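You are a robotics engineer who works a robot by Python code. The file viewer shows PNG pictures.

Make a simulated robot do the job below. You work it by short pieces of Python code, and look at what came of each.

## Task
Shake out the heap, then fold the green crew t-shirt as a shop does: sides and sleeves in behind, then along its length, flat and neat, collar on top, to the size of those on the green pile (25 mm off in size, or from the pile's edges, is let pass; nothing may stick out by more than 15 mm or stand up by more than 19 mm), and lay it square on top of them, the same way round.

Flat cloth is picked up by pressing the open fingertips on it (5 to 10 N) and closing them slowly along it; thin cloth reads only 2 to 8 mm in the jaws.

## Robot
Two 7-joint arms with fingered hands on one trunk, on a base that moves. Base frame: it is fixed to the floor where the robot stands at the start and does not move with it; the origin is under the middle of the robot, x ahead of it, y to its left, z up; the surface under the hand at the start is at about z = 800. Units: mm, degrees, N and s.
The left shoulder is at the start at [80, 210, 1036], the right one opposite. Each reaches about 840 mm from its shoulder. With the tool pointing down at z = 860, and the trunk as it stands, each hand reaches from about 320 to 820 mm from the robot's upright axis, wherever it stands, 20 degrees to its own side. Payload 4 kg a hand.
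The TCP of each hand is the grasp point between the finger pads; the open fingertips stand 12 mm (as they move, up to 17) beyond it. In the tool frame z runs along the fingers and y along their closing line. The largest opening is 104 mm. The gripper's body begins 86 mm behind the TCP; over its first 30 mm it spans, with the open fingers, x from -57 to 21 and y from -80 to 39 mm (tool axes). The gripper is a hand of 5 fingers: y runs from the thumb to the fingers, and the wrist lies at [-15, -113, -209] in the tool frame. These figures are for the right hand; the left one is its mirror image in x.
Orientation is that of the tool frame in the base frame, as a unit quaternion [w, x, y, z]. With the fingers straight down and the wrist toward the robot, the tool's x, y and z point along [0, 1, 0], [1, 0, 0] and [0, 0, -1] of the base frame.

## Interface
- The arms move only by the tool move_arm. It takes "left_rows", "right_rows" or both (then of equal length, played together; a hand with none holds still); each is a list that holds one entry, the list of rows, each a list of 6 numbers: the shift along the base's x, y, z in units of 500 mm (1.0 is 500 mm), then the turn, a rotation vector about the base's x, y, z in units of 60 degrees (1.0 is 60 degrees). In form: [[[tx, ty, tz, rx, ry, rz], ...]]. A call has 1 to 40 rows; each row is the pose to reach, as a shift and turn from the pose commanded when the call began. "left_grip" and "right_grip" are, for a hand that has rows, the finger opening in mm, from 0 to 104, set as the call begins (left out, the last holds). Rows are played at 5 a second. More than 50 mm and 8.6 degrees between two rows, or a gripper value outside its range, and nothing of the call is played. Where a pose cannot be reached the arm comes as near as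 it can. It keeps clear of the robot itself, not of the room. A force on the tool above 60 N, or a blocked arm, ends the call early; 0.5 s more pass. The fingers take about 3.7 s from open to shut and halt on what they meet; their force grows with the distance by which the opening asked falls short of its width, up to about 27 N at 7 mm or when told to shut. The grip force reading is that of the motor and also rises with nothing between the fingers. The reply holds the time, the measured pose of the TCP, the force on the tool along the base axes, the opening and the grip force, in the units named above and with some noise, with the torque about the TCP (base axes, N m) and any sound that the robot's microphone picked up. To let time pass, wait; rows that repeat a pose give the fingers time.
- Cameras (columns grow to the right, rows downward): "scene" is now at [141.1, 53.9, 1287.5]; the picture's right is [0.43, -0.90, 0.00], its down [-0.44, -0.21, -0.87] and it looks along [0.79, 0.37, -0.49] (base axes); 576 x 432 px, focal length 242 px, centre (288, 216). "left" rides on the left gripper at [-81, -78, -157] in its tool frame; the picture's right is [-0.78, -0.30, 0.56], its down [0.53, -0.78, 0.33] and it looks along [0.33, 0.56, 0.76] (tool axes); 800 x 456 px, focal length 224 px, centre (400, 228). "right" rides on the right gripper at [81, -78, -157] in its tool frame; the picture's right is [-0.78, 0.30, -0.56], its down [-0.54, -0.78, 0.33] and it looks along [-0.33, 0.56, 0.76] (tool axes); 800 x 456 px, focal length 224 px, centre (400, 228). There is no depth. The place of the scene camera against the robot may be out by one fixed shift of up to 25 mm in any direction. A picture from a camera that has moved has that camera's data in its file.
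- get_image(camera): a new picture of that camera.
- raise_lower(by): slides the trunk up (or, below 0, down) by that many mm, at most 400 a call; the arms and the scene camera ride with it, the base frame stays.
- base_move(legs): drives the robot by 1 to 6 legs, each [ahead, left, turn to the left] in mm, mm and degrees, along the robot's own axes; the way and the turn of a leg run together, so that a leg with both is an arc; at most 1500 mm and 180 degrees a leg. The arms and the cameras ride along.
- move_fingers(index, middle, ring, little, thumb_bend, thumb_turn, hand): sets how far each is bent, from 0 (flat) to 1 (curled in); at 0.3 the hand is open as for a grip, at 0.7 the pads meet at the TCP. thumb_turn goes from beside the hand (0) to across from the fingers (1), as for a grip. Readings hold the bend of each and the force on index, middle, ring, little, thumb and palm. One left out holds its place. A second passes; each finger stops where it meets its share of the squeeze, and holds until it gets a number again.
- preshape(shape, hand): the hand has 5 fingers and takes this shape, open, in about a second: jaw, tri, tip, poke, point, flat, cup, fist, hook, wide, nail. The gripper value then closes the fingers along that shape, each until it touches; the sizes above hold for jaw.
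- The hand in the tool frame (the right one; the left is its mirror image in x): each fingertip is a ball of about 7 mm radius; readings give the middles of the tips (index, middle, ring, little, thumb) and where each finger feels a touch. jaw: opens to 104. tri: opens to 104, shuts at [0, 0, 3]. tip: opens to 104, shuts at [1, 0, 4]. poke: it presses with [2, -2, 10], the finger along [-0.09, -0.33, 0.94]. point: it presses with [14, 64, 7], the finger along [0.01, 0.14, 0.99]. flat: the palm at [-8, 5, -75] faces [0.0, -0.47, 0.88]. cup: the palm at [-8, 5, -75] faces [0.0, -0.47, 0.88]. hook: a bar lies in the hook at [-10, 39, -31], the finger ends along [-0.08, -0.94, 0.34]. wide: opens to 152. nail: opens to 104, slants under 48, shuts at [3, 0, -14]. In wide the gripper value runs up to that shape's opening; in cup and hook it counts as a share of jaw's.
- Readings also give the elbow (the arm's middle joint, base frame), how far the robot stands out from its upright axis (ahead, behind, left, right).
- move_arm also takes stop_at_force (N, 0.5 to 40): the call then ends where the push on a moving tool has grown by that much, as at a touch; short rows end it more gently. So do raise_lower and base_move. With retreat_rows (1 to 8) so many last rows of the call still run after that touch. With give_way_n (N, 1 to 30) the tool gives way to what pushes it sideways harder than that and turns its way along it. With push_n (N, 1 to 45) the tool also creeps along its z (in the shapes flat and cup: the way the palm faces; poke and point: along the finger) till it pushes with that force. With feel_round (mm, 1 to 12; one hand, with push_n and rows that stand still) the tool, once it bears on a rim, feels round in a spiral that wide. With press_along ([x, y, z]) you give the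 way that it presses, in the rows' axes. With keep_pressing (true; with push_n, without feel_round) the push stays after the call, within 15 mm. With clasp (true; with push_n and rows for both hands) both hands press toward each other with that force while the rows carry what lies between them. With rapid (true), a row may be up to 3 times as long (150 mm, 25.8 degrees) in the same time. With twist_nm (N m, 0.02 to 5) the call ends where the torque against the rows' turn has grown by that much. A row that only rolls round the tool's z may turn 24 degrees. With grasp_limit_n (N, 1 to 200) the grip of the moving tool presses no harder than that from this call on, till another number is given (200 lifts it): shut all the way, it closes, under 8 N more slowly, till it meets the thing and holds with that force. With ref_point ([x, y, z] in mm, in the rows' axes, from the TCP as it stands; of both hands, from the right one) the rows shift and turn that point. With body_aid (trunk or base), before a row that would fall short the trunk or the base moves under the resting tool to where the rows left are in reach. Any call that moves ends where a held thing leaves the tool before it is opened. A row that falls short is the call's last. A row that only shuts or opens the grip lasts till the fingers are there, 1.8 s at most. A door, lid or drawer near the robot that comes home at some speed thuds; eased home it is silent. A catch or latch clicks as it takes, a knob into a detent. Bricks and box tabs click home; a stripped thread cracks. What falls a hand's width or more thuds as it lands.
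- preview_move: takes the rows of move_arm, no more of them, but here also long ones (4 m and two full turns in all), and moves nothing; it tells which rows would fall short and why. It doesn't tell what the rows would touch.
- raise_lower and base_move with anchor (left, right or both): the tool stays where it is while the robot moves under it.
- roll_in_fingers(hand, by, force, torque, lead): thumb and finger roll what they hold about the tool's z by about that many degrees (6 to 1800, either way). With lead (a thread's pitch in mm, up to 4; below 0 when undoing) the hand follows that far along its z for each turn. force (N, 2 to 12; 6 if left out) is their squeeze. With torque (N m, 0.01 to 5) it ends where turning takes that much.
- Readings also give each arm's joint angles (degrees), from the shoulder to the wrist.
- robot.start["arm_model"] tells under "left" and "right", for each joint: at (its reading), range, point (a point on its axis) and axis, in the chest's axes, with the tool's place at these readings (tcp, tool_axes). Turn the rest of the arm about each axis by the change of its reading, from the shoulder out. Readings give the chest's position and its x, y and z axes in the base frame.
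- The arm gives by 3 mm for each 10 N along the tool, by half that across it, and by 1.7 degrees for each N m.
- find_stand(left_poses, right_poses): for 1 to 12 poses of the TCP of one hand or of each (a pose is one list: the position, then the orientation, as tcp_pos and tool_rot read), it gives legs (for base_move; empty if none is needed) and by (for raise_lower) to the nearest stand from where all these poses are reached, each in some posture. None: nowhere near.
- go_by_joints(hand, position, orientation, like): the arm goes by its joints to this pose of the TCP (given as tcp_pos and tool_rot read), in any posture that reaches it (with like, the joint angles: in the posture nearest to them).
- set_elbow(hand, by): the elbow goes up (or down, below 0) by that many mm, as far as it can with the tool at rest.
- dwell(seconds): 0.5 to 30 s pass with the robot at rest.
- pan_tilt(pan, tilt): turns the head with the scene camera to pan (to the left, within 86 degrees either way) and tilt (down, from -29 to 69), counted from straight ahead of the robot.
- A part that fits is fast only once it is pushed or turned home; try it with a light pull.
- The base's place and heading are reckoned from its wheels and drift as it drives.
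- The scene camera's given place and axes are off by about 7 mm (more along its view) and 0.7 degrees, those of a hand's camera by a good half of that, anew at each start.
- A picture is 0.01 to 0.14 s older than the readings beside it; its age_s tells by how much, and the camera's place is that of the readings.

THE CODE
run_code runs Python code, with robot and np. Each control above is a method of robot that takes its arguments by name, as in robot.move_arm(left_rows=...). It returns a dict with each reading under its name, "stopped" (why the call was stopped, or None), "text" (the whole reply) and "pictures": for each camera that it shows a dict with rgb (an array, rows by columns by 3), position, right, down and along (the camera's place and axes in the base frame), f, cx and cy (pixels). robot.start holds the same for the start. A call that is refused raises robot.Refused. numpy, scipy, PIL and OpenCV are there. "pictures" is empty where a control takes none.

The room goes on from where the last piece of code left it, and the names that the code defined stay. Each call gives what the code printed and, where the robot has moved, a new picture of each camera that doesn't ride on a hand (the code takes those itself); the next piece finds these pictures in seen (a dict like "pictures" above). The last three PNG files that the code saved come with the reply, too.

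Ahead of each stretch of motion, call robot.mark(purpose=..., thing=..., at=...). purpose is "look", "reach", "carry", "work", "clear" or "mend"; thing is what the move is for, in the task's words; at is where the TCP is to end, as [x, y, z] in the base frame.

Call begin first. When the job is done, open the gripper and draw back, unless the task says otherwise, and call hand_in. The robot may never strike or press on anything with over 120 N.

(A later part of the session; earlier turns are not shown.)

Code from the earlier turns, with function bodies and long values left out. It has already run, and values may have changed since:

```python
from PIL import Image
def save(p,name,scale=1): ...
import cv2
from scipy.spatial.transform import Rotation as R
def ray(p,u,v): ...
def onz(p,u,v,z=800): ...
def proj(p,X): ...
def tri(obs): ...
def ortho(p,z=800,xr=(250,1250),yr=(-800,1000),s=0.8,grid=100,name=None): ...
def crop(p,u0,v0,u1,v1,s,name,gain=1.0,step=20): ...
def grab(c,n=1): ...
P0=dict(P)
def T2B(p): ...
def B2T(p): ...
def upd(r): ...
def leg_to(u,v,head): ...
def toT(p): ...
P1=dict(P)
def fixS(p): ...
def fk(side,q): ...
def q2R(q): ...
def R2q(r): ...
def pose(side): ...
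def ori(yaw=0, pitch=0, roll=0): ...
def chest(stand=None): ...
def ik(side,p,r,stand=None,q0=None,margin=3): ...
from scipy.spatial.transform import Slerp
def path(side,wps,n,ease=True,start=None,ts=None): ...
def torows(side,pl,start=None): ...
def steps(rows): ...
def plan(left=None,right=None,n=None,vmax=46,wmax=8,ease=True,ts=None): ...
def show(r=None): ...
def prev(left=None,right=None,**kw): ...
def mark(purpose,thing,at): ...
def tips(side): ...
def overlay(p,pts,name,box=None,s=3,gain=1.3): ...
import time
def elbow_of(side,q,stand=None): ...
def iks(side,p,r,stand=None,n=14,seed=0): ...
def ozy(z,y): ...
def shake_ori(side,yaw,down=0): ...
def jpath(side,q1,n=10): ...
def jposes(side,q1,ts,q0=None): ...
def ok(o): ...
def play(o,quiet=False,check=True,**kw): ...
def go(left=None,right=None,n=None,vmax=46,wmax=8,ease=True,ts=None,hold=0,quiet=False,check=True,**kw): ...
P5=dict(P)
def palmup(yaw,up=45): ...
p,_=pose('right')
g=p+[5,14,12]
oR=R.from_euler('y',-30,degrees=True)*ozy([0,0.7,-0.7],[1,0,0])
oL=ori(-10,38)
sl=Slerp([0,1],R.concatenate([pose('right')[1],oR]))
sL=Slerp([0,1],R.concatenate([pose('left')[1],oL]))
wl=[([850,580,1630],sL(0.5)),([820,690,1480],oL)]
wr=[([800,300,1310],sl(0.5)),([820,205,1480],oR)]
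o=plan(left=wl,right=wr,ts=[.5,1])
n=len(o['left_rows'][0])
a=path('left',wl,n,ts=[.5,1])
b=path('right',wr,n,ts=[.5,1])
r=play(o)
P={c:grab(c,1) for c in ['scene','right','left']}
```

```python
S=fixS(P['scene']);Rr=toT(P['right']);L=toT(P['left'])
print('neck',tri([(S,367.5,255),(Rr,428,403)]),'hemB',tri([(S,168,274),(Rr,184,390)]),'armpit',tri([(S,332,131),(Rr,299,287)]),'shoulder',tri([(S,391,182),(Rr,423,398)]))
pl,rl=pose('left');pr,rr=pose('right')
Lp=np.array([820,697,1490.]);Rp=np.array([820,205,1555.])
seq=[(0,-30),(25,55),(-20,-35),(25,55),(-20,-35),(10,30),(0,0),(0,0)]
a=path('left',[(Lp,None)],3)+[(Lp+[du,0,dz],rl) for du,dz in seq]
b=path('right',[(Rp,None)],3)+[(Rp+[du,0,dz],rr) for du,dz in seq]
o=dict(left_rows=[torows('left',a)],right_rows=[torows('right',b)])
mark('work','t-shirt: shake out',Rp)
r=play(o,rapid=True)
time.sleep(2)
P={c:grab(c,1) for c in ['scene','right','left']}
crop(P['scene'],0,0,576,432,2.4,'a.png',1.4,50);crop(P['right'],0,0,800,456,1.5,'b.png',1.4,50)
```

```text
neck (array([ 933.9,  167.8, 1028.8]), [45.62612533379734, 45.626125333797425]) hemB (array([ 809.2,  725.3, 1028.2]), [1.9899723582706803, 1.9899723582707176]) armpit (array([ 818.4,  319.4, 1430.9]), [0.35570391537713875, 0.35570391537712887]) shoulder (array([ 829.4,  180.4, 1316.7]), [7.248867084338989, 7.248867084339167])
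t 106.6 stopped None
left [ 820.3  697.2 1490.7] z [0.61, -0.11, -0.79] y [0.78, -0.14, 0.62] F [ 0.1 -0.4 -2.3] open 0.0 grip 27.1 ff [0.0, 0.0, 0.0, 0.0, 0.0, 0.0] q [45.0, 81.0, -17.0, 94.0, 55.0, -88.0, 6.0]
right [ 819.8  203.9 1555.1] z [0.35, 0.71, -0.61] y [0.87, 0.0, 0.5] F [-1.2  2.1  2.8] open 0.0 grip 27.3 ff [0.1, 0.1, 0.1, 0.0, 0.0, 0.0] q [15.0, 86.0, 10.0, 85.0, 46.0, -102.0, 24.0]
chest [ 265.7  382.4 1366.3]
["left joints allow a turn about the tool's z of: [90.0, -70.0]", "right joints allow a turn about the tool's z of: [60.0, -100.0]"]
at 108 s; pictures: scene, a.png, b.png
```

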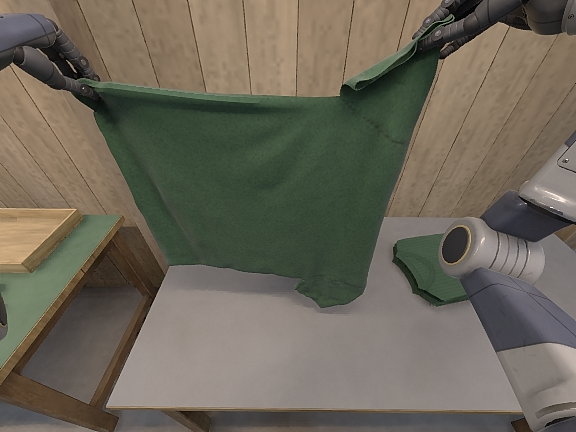

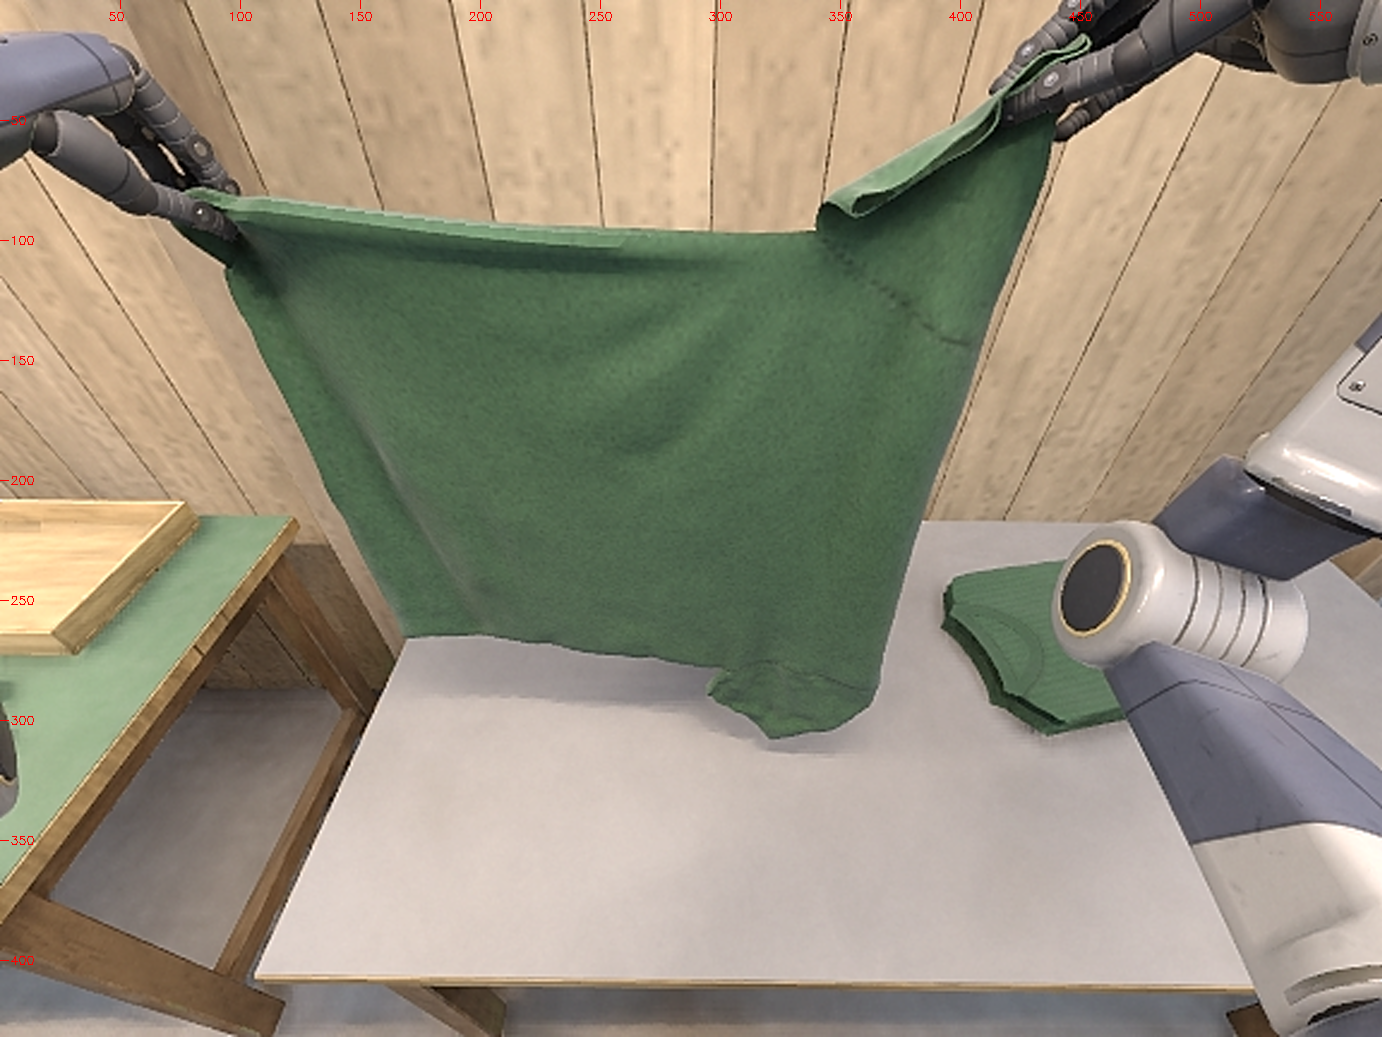

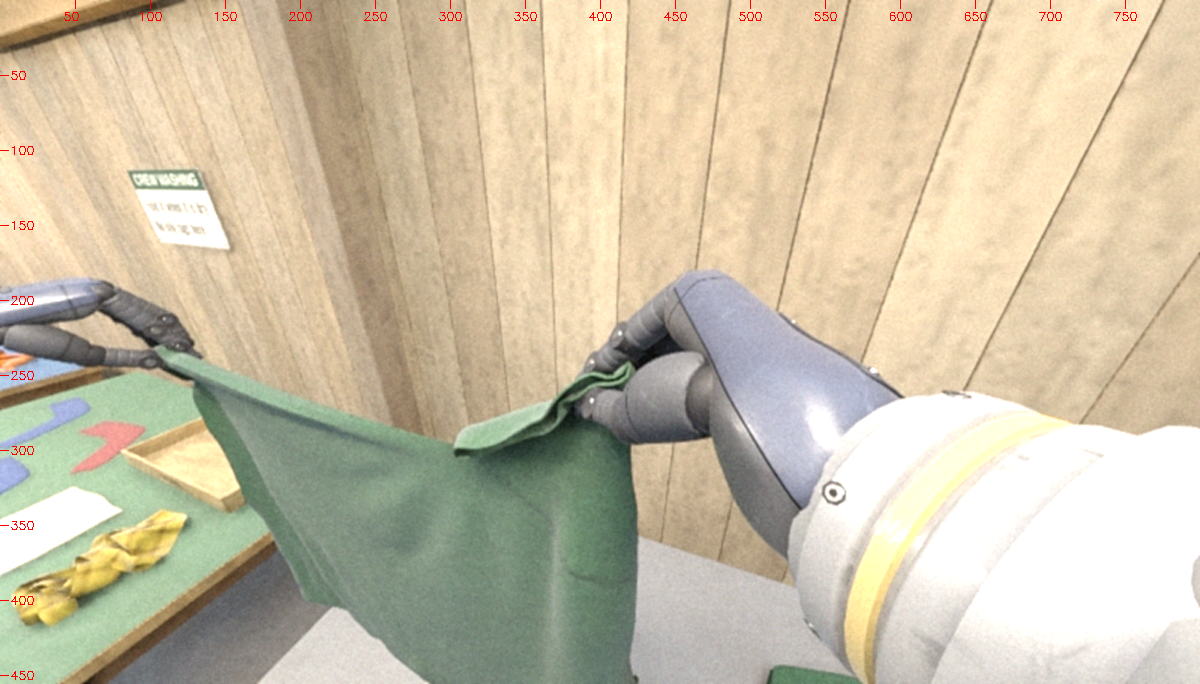

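```python
def vortho(p,u=820,vr=(0,850),zr=(780,1650),s=1.2,name='a.png',gain=1.6):
    zs=np.arange(zr[1],zr[0],-1/s);vs=np.arange(vr[1],vr[0],-1/s);V,Z=np.meshgrid(vs,zs)
    uv=proj(p,np.stack([np.full_like(V,u),V,Z],-1)).astype(np.float32)
    im=cv2.remap(np.ascontiguousarray(p['rgb']),uv[...,0]-.5,uv[...,1]-.5,cv2.INTER_CUBIC)
    im=np.clip(im*gain,0,255).astype(np.uint8)
    for z in range(800,zr[1],100):
        r_=int((zr[1]-z)*s);cv2.line(im,(0,r_),(im.shape[1],r_),(200,200,0),1);cv2.putText(im,str(z),(2,r_-2),0,0.45,(255,0,0),1)
    for v in range(100,vr[1],100):
        c_=int((vr[1]-v)*s);cv2.line(im,(c_,0),(c_,im.shape[0]),(200,200,0),1);cv2.putText(im,str(v),(c_+2,12),0,0.45,(255,0,0),1)
    Image.fromarray(im).save(name)
P={c:grab(c,2) for c in ['scene']}
vortho(fixS(P['scene']))
```

```text
at 108 s; pictures: a.png
```

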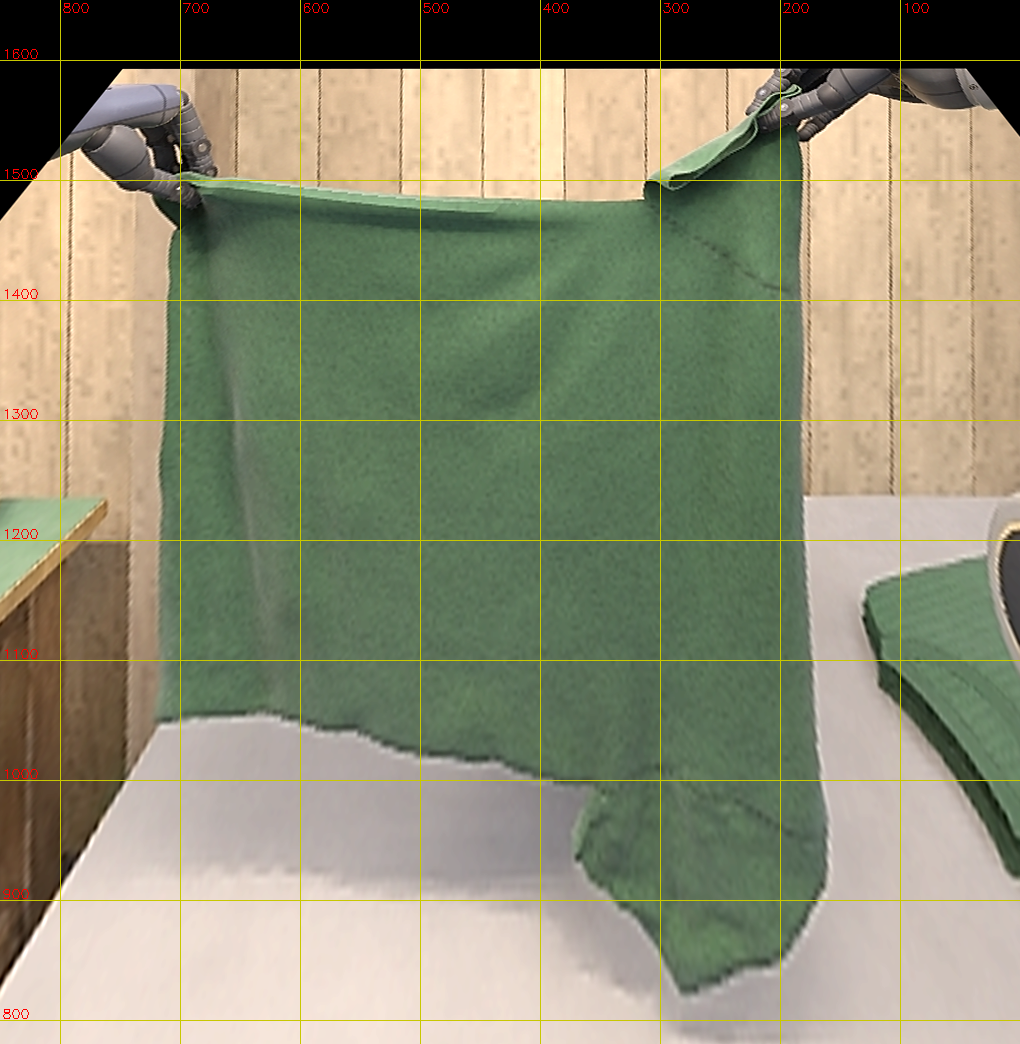

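```python
L0=toT(P0['left']);L1=toT(P1['left']);S1=fixS(P1['scene'])
print('leg feet',onz(L0,445,335,0),onz(L0,381,380,0),onz(S1,187,419,0),onz(fixS(P0['scene']),155,392,0))
mark('work','t-shirt: lay it flat over the table edge',[590,205,1555])
r=upd(robot.base_move(legs=[leg_to(35,400,0)]));show(r)
pl,rl=pose('left');pr,rr=pose('right')
wl=[([480,690,1440],None),([440,660,1300],None),([440,650,1140],ori(-10,30))]
wr=[([480,195,1450],None),([440,163,1280],None),([440,153,1120],None)]
r=go(left=wl,right=wr,vmax=40)
r=upd(robot.raise_lower(by=-160));show(r)
P={c:grab(c,1) for c in ['right','left']}
crop(P['right'],0,0,800,456,1.5,'b.png',1.4,50);crop(P['left'],0,0,800,456,1.5,'c.png',1.4,50)
```

```text
leg feet [620.1 774.1   0. ] [ 637.2 1239.8    0. ] [591.4 797.1   0. ] [592.3 780.9  -0. ]
t 110.7 stopped None
left [ 593.1  709.7 1491.7] z [0.61, -0.11, -0.79] y [0.78, -0.14, 0.62] F [ 0.5 -1.3 -1.7] open 0.0 grip 26.9 ff [0.0, 0.0, 0.0, 0.1, 0.0, 0.0] q [45.0, 81.0, -17.0, 94.0, 55.0, -88.0, 6.0]
right [ 589.3  216.  1556.2] z [0.36, 0.7, -0.61] y [0.87, -0.0, 0.5] F [0.4 1.1 2.8] open 0.0 grip 26.8 ff [0.0, 0.0, 0.1, 0.0, 0.0, 0.0] q [15.0, 86.0, 10.0, 85.0, 46.0, -102.0, 24.0]
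chest [  36.5  398.3 1366.4]
t 115.3 stopped None
left [ 442.5  649.8 1139.9] z [0.49, -0.09, -0.87] y [0.85, -0.15, 0.5] F [ 1.6 -0.3 -1.9] open 0.0 grip 27.0 ff [0.1, 0.0, 0.1, 0.0, 0.1, 0.0] q [62.0, -11.0, -25.0, 136.0, 42.0, -76.0, -42.0]
right [ 441.9  153.1 1119. ] z [0.35, 0.71, -0.61] y [0.87, -0.0, 0.5] F [-0.4  2.2  2.7] open 0.0 grip 27.2 ff [0.1, 0.0, 0.0, 0.1, 0.1, 0.0] q [43.0, -2.0, 8.0, 110.0, 79.0, -89.0, -32.0]
chest [  36.6  397.2 1366.8]
["left joints allow a turn about the tool's z of: [250.0, -120.0]", "right joints allow a turn about the tool's z of: [90.0, -170.0]"]
t 118.0 stopped None
left [442.  650.  980.4] z [0.49, -0.08, -0.87] y [0.85, -0.15, 0.5] F [ 1.2 -0.5 -2. ] open 0.0 grip 26.7 ff [0.1, 0.0, 0.0, 0.0, 0.0, 0.1] q [63.0, -11.0, -25.0, 136.0, 42.0, -76.0, -42.0]
right [441.7 153.3 960.3] z [0.36, 0.71, -0.61] y [0.86, -0.0, 0.5] F [-0.5  2.   2.9] open 0.0 grip 27.6 ff [0.0, 0.1, 0.0, 0.0, 0.1, 0.0] q [44.0, -2.0, 7.0, 110.0, 79.0, -89.0, -32.0]
chest [  36.2  397.2 1206.6]
at 119 s; pictures: scene, b.png, c.png
```

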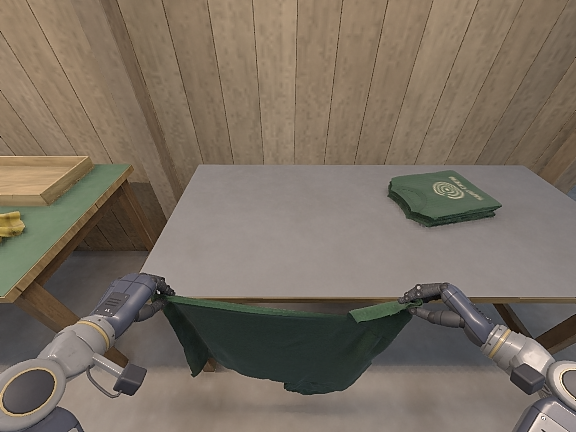

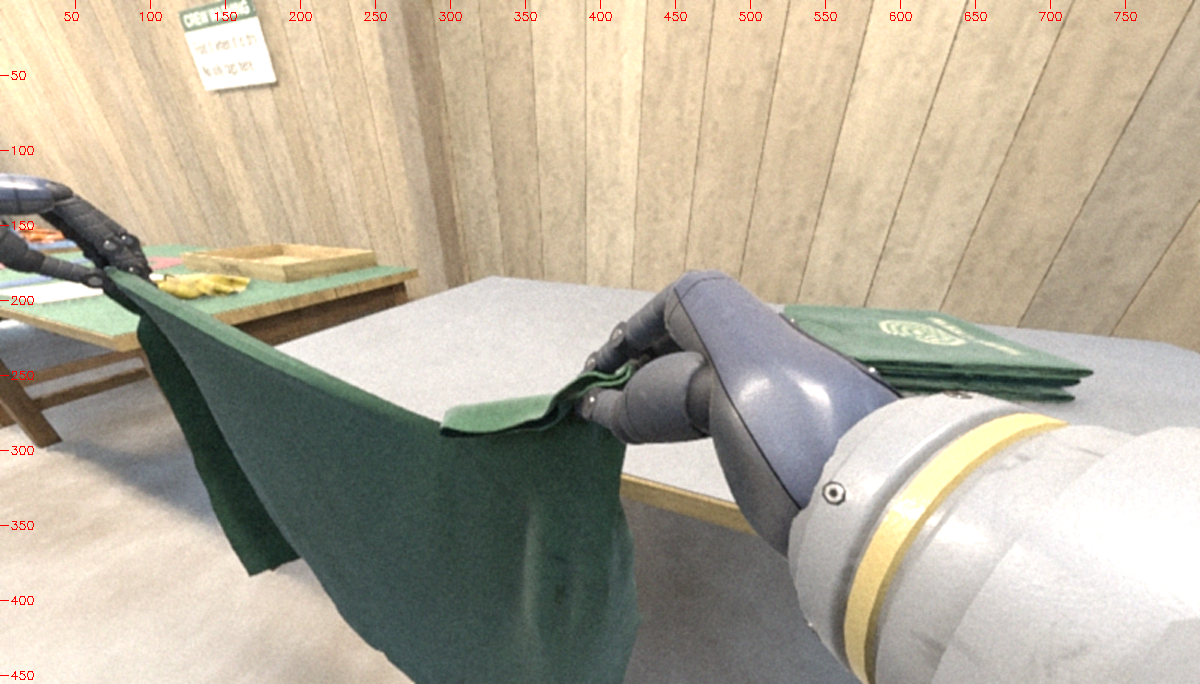

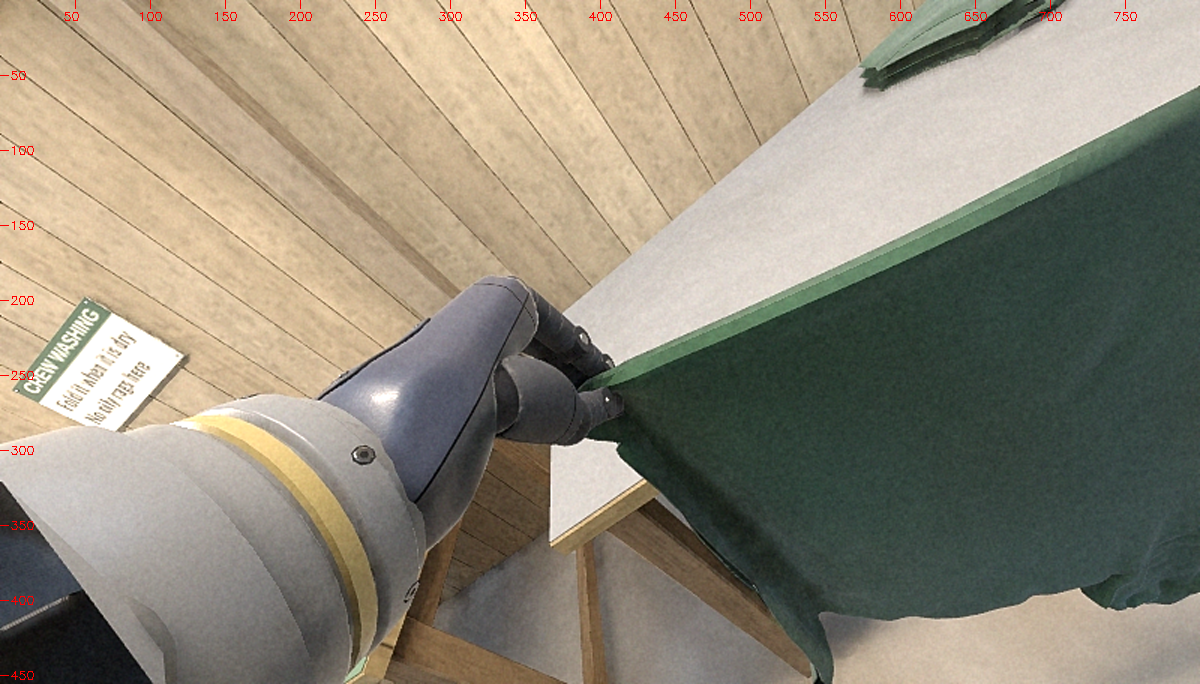

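```python
oR2=R.from_euler('y',-25,degrees=True)*ozy([0,0.42,-0.9],[1,0,0])
wl=[([540,655,905],None),([650,675,880],None),([790,700,875],ori(-5,28))]
wr=[([540,158,895],None),([650,178,875],None),([800,205,875],oR2)]
mark('work','t-shirt: lay it flat over the table edge',wr[-1][0])
r=go(left=wl,right=wr,vmax=30)
P={c:grab(c,1) for c in ['scene','right','left']}
crop(P['scene'],100,180,500,400,3.5,'a.png',1.5,20);crop(P['right'],0,0,800,456,1.5,'b.png',1.4,50);crop(P['left'],0,0,800,456,1.5,'c.png',1.4,50)
```

```text
t 122.6 stopped None
left [790.1 699.1 873.4] z [0.47, -0.04, -0.88] y [0.88, -0.07, 0.47] F [ 1.6  0.3 -1.7] open 0.0 grip 27.0 ff [0.1, 0.1, 0.1, 0.0, 0.1, 0.2] q [28.0, 47.0, -34.0, 48.0, 43.0, -26.0, -21.0]
right [800.1 204.9 873.8] z [0.38, 0.42, -0.82] y [0.91, -0.0, 0.42] F [-1.4  3.1  2.3] open 0.0 grip 28.2 ff [0.0, 0.0, 0.0, 0.1, 0.1, 0.0] q [13.0, 48.0, -9.0, 40.0, 57.0, -35.0, -32.0]
chest [  38.8  397.7 1206.1]
["left joints allow a turn about the tool's z of: [50.0, -100.0]", "right joints allow a turn about the tool's z of: [0.0, -30.0]"]
at 123 s; pictures: scene, a.png, b.png, c.png
```

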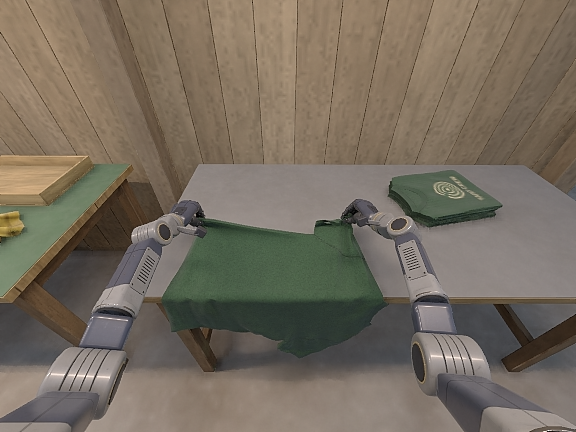

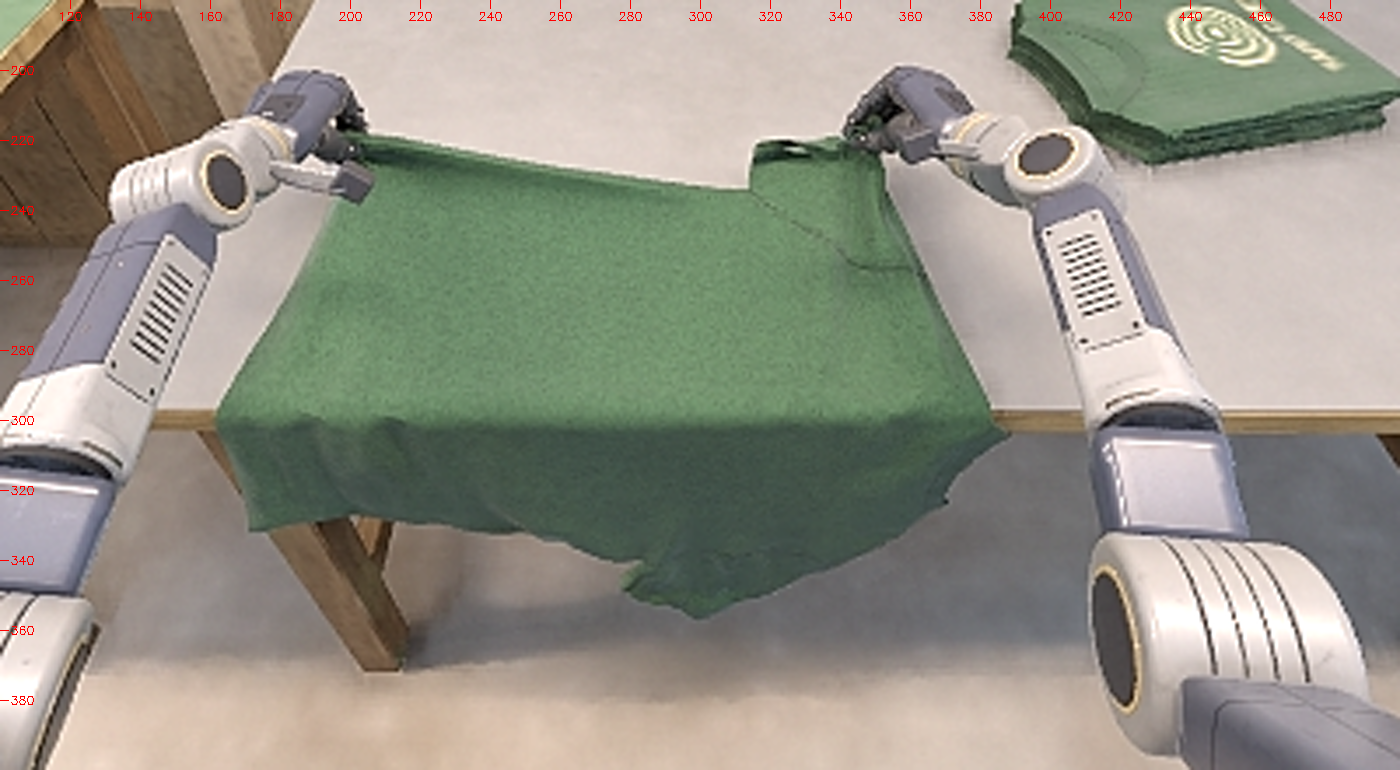

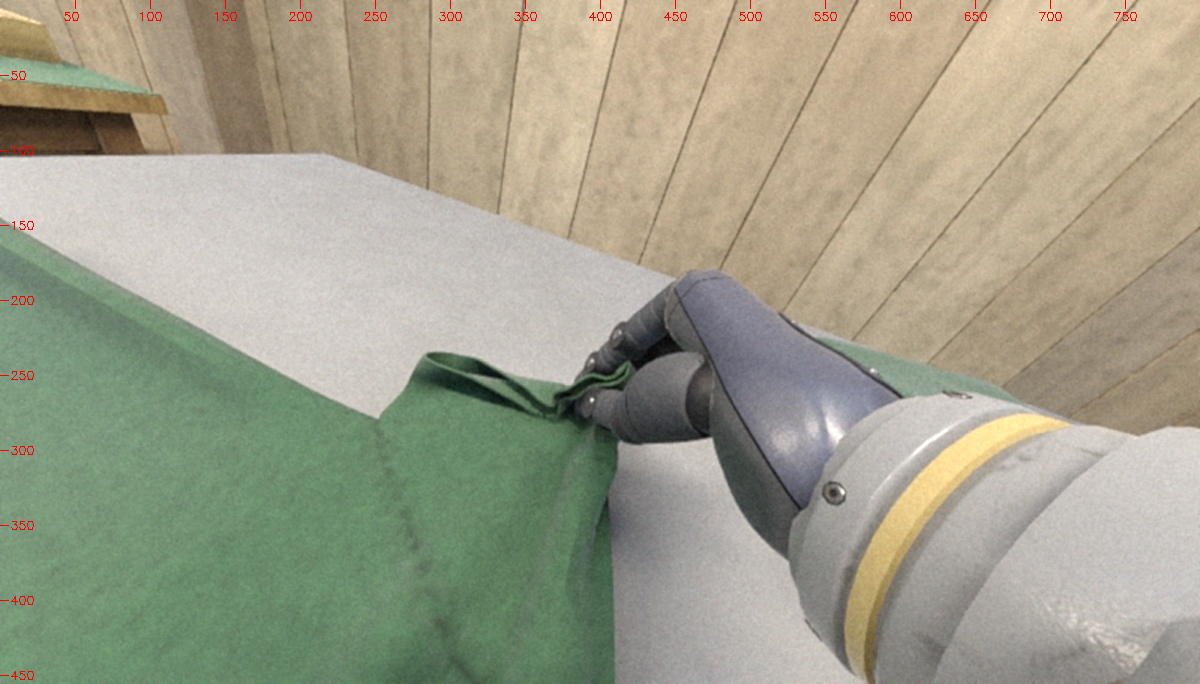

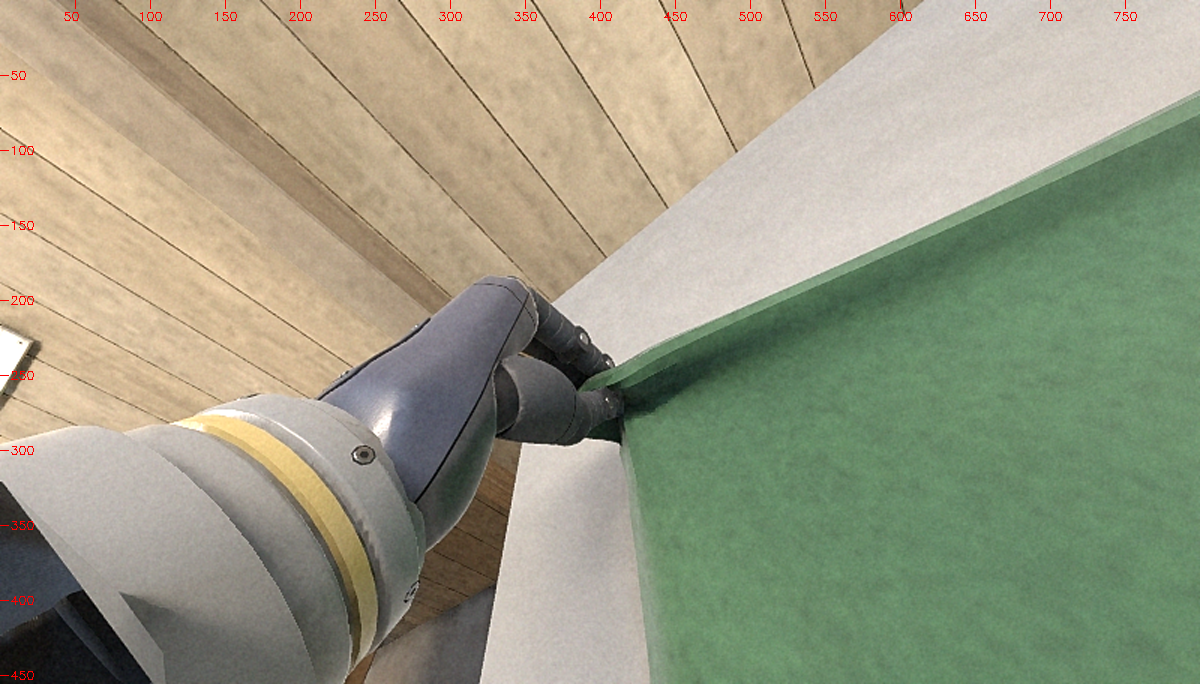

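```python
mark('work','t-shirt: lay it flat on the table',[1200,210,875])
r=upd(robot.base_move(legs=[leg_to(420,345,5)]));show(r)
r=upd(robot.pan_tilt(pan=0,tilt=62))
P={c:grab(c,2) for c in ['scene','right','left']}
S=fixS(P['scene'])
ortho(S,xr=(480,1350),yr=(-200,900),s=1.3,name='a.png')
crop(P['right'],0,0,800,456,1.5,'b.png',1.4,50);crop(P['left'],0,0,800,456,1.5,'c.png',1.4,50)
```

```text
t 126.3 stopped None
left [1145.1  717.5  874.7] z [0.47, 0.0, -0.88] y [0.88, 0.01, 0.47] F [ 1.2 -1.1 -2.8] open 0.0 grip 26.8 ff [0.0, 0.0, 0.0, 0.0, 0.0, 0.0] q [29.0, 47.0, -34.0, 49.0, 43.0, -26.0, -21.0]
right [1202.1  225.3  875. ] z [0.34, 0.45, -0.82] y [0.9, 0.08, 0.42] F [1.1 1.8 2.3] open 0.0 grip 26.8 ff [0.0, 0.0, 0.0, 0.0, 0.0, 0.0] q [13.0, 47.0, -9.0, 40.0, 57.0, -35.0, -32.0]
chest [ 426.1  345.9 1206.2]
at 128 s; pictures: scene, a.png, b.png, c.png
```

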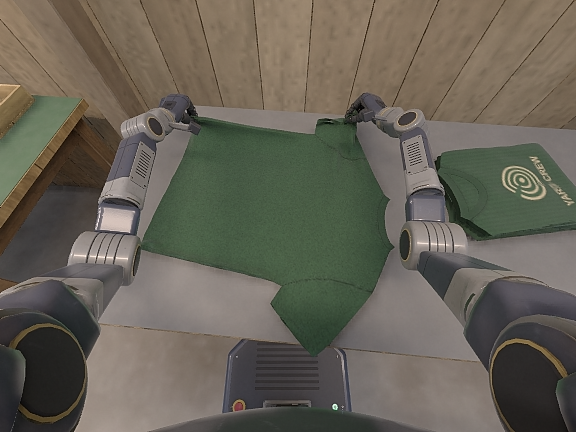

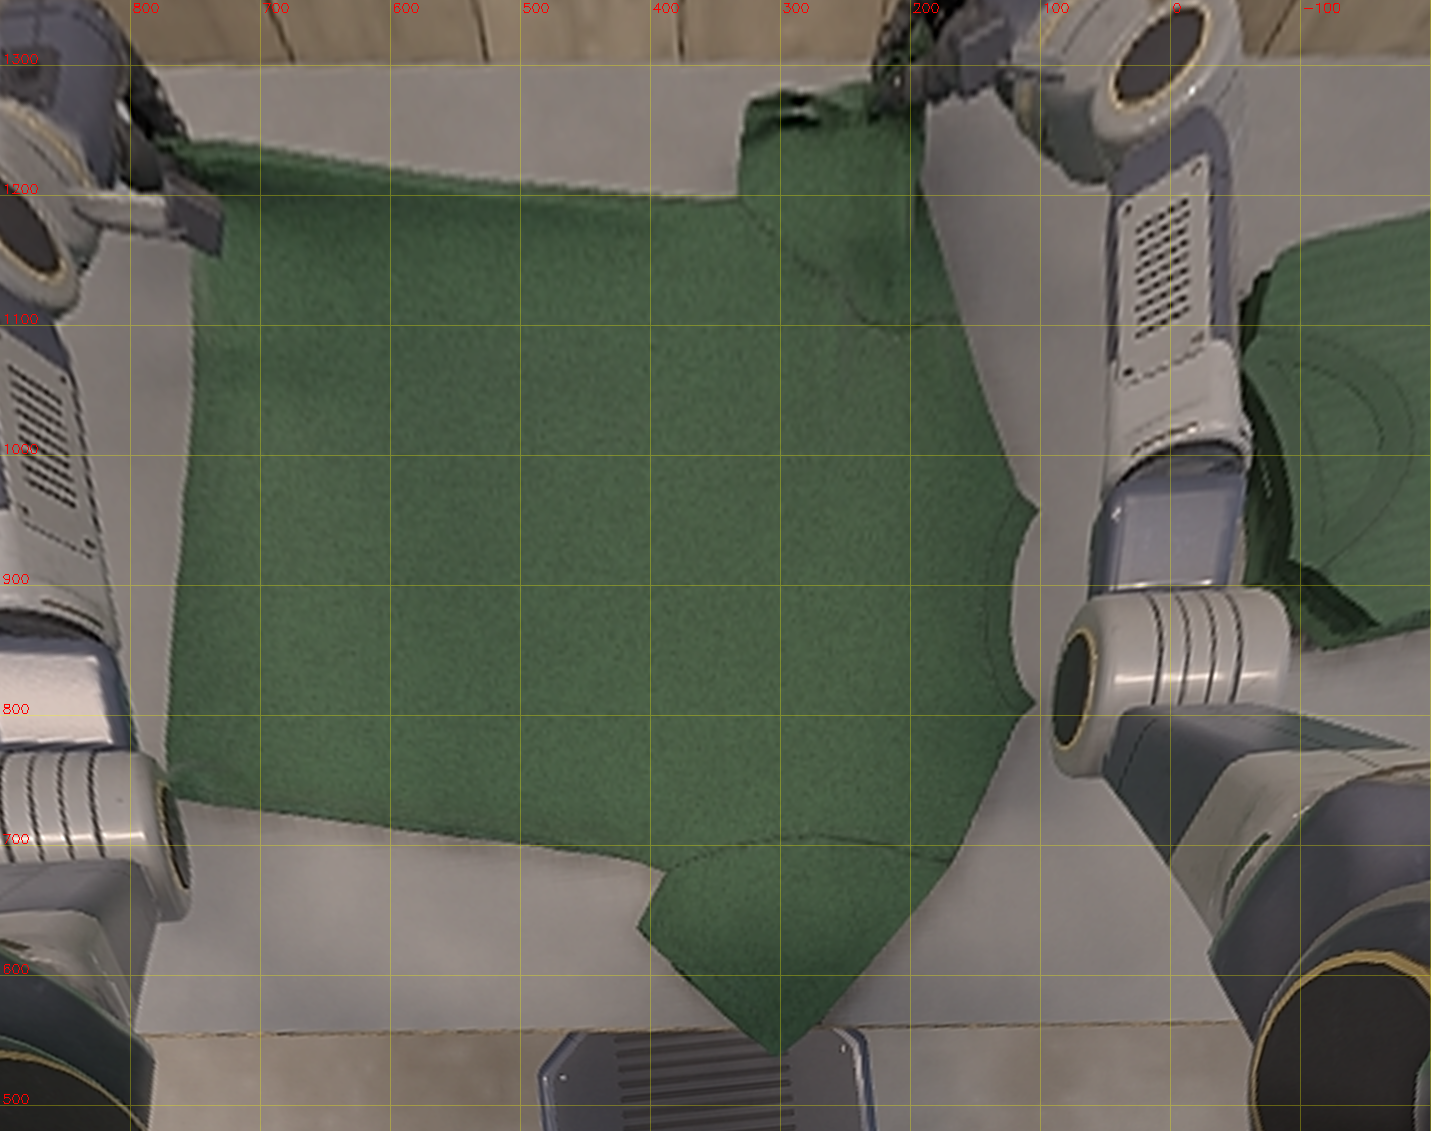

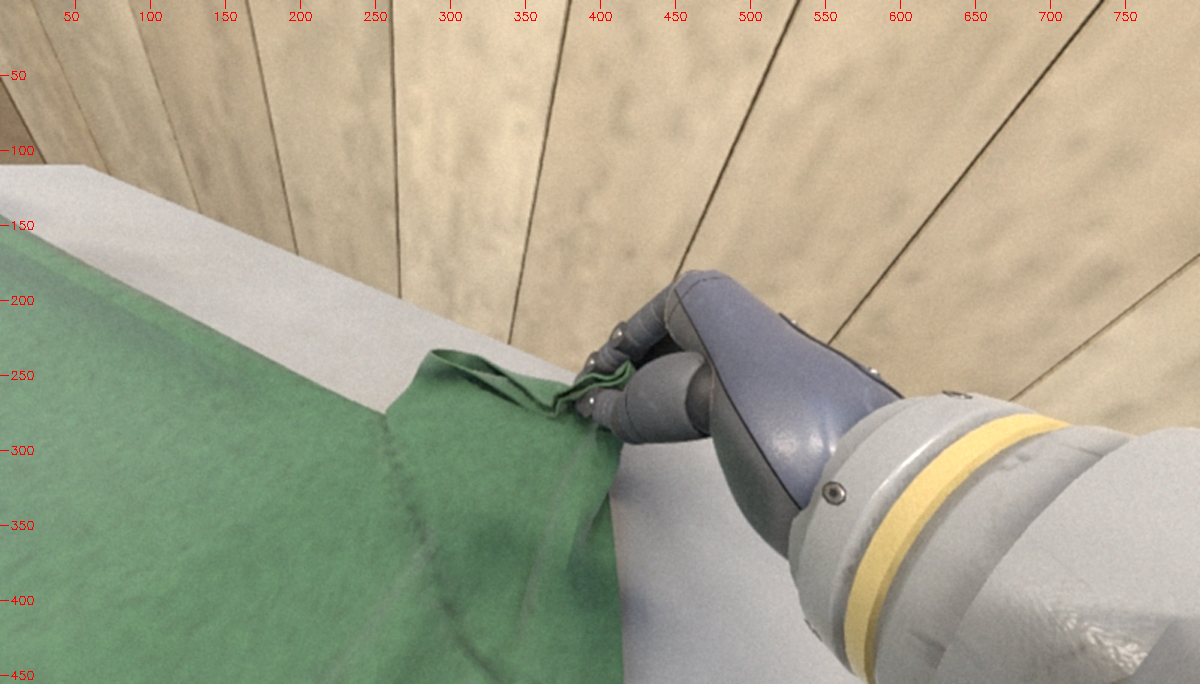

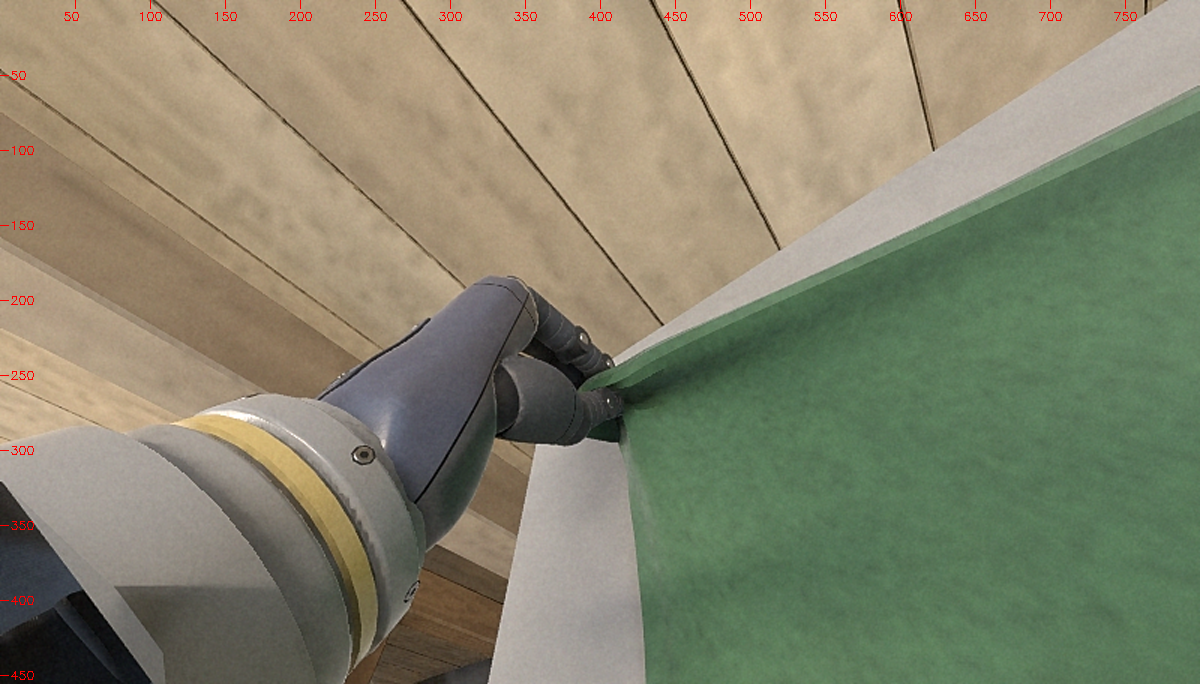

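```python
P8=dict(P)
Sa=fixS(P1['scene']);Sb=fixS(P5['scene'])
crop(Sa,415,150,576,255,8,'a.png',1.5,10)
crop(Sb,380,220,530,315,8,'b.png',1.5,10)
crop(fixS(P8['scene']),425,130,576,250,8,'c.png',1.5,10)
print(Sa['position'],Sb['position'],fixS(P8['scene'])['position'])
print(tri([(Sa,172.5,154),(Sb,193,215.5)]),tri([(Sa,12.5,361),(Sb,106.5,406.5)]))
```

```text
[ 421.8  389.1 1267. ] [ 423.9  386.5 1596.7] [ 556.9  360.3 1403.7]
(array([1301.7,  864.2,  797.6]), [1.1704489389841346, 1.1704489389842057]) (array([553.3, 859.5, 806.1]), [2.135980350751605, 2.1359803507515673])
at 128 s; pictures: a.png, b.png, c.png
```

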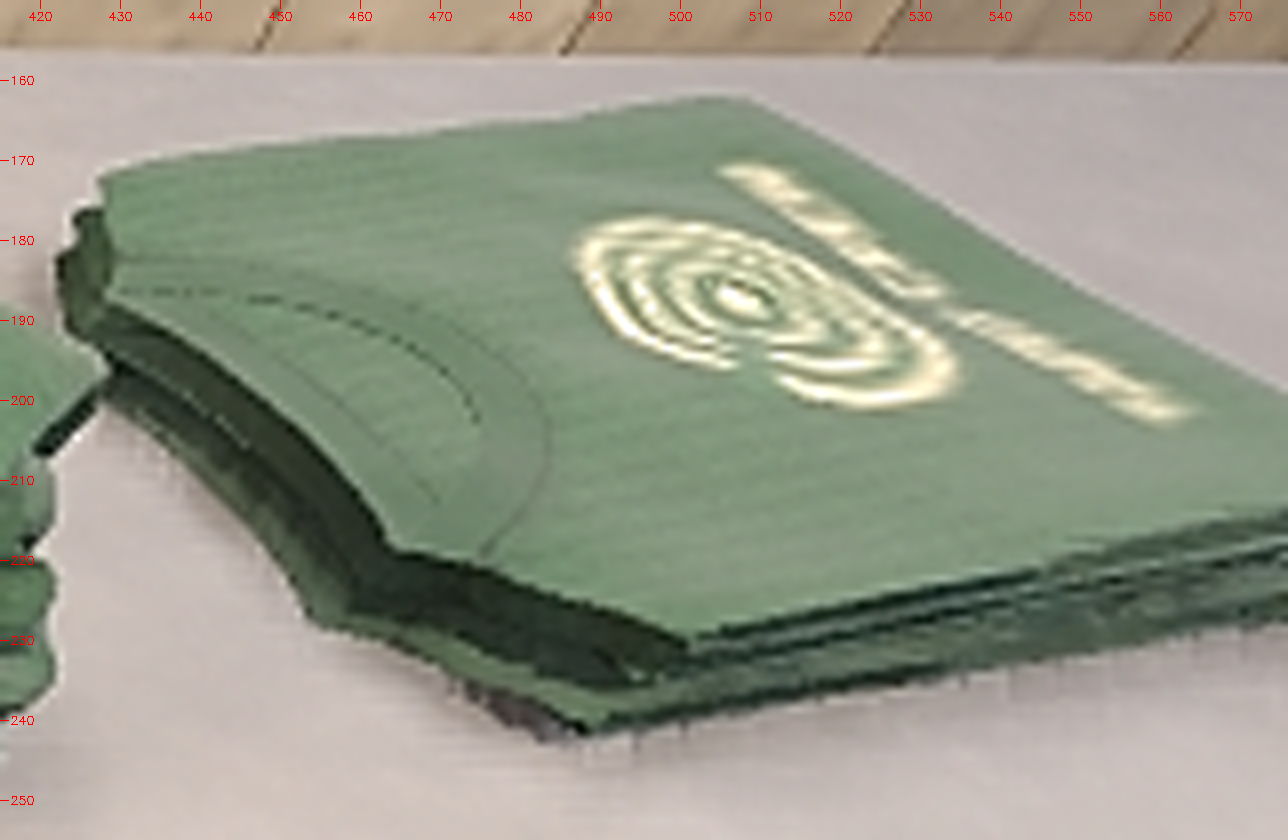

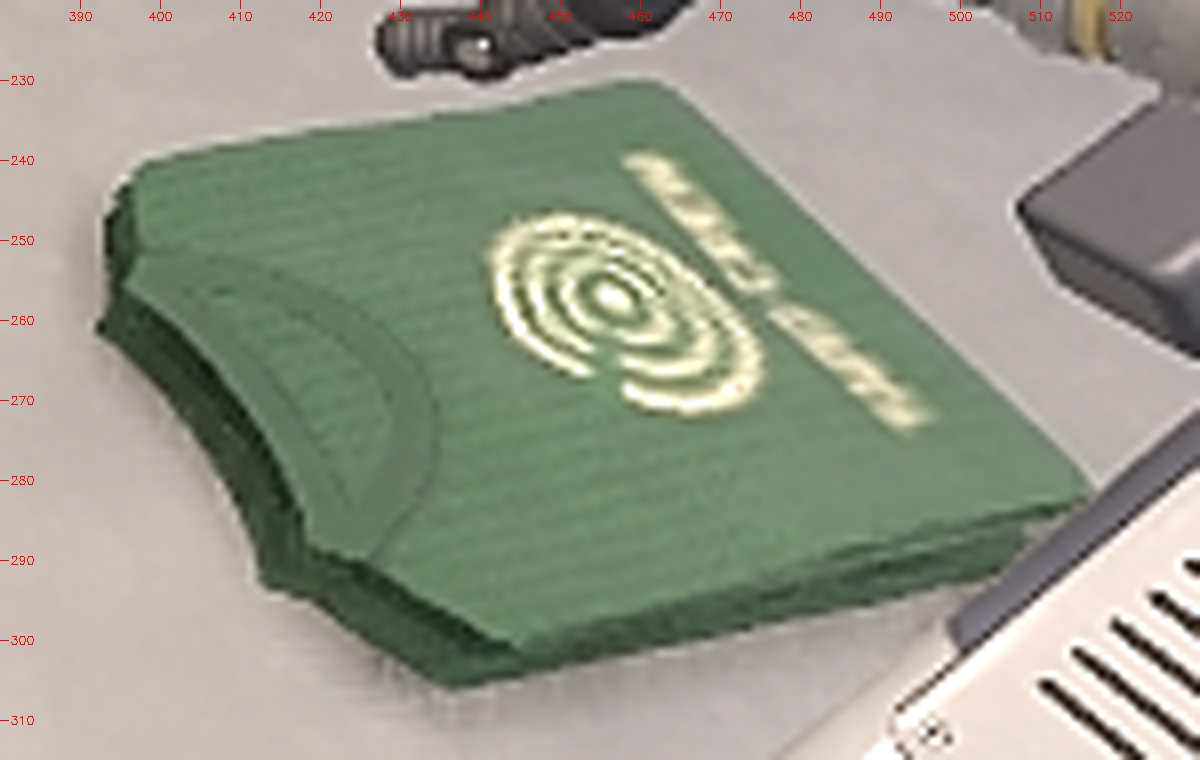

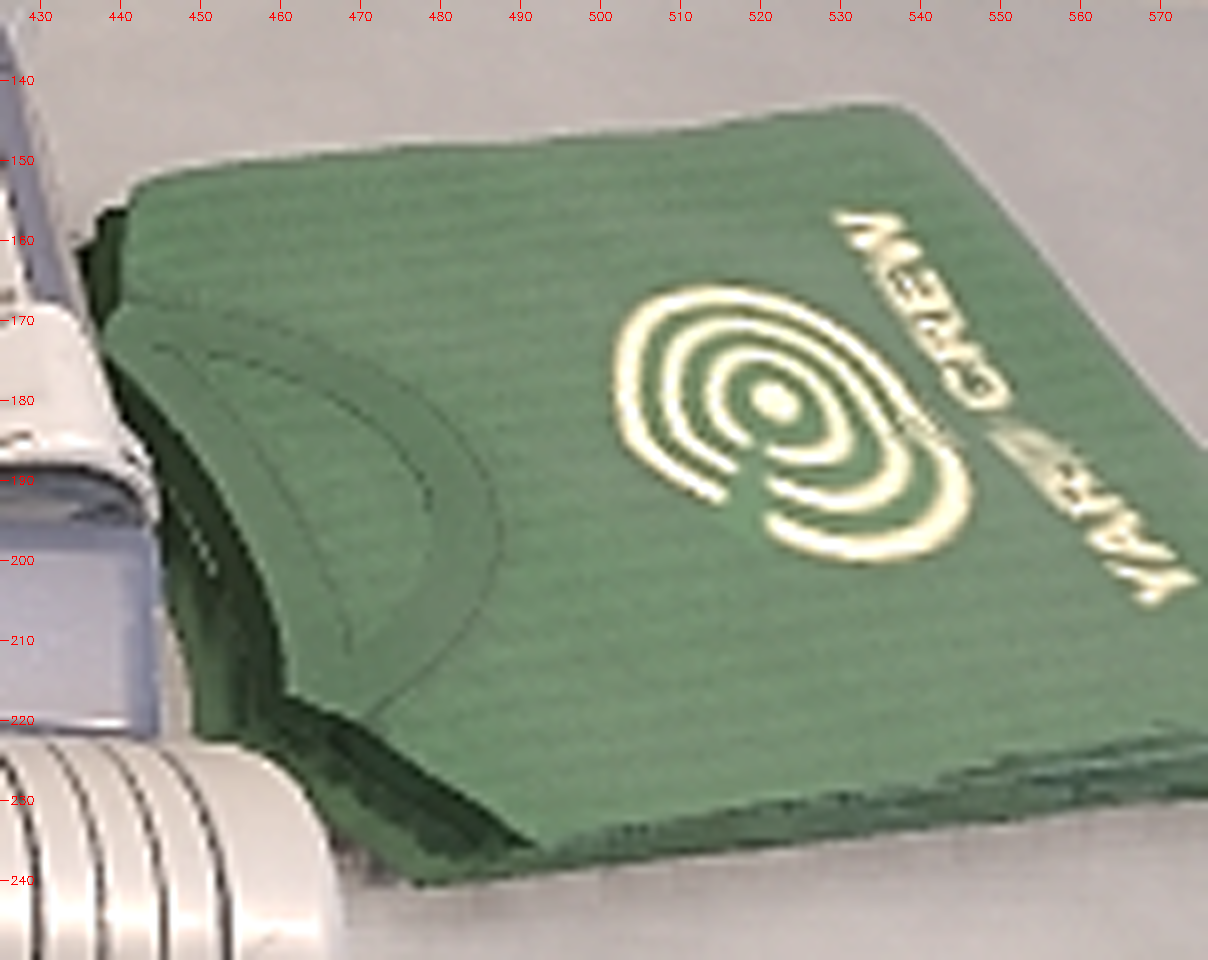

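```python
Sc=fixS(P8['scene'])
obs=dict(logo=[(507.5,187),(456.5,257),(522,180)],nn=[(463.5,218.5),(418.3,288.3),(461,216.7)],nf=[(428,187),(395,255.8),(438,172.5)],sn=[(501.5,230),(445.5,301),(492,236)],sf=[(427.5,172),(397.7,240.5),(441.7,153)],ff=[(507,162),(462.5,230),(538,143)],nb=[(453,227),(412.3,292.5),(449.3,222)],sb=[(489,242),(436.5,306),(477,240.5)])
for k,o in obs.items():
    X,e=tri([(Sa,*o[0]),(Sb,*o[1])]);print(k,X,round(e[0],1),'| now',onz(Sc,*o[2],z=X[2]))
print('fn',onz(Sb,516.5,282,835))
ortho(Sb,z=835,xr=(780,1300),yr=(-520,50),s=2,name='a.png',grid=50);
ortho(Sc,z=835,xr=(780,1300),yr=(-520,50),s=2,name='b.png',grid=50);
```

```text
logo [1021.9 -256.9  848.1] 1.2 | now [1028.7 -253.   848.1]
nn [887.3 -60.3 842. ] 1.4 | now [895.3 -60.2 842. ]
nf [1029.   -25.7  841.2] 0.5 | now [1037.7  -27.8  841.2]
sn [ 840.3 -128.2  846.6] 4.0 | now [ 844.6 -121.1  846.6]
sf [1109.3  -58.9  843.2] 1.9 | now [1112.7  -51.3  843.2]
ff [1172.4 -356.5  846.3] 2.9 | now [1181.2 -352.9  846.3]
nb [893.2 -53.8 804.8] 2.0 | now [897.5 -52.1 804.8]
sb [ 843.6 -121.3  801.8] 0.9 | now [ 850.2 -116.3  801.8]
fn [ 921.  -428.3  835. ]
at 128 s; pictures: a.png, b.png
```

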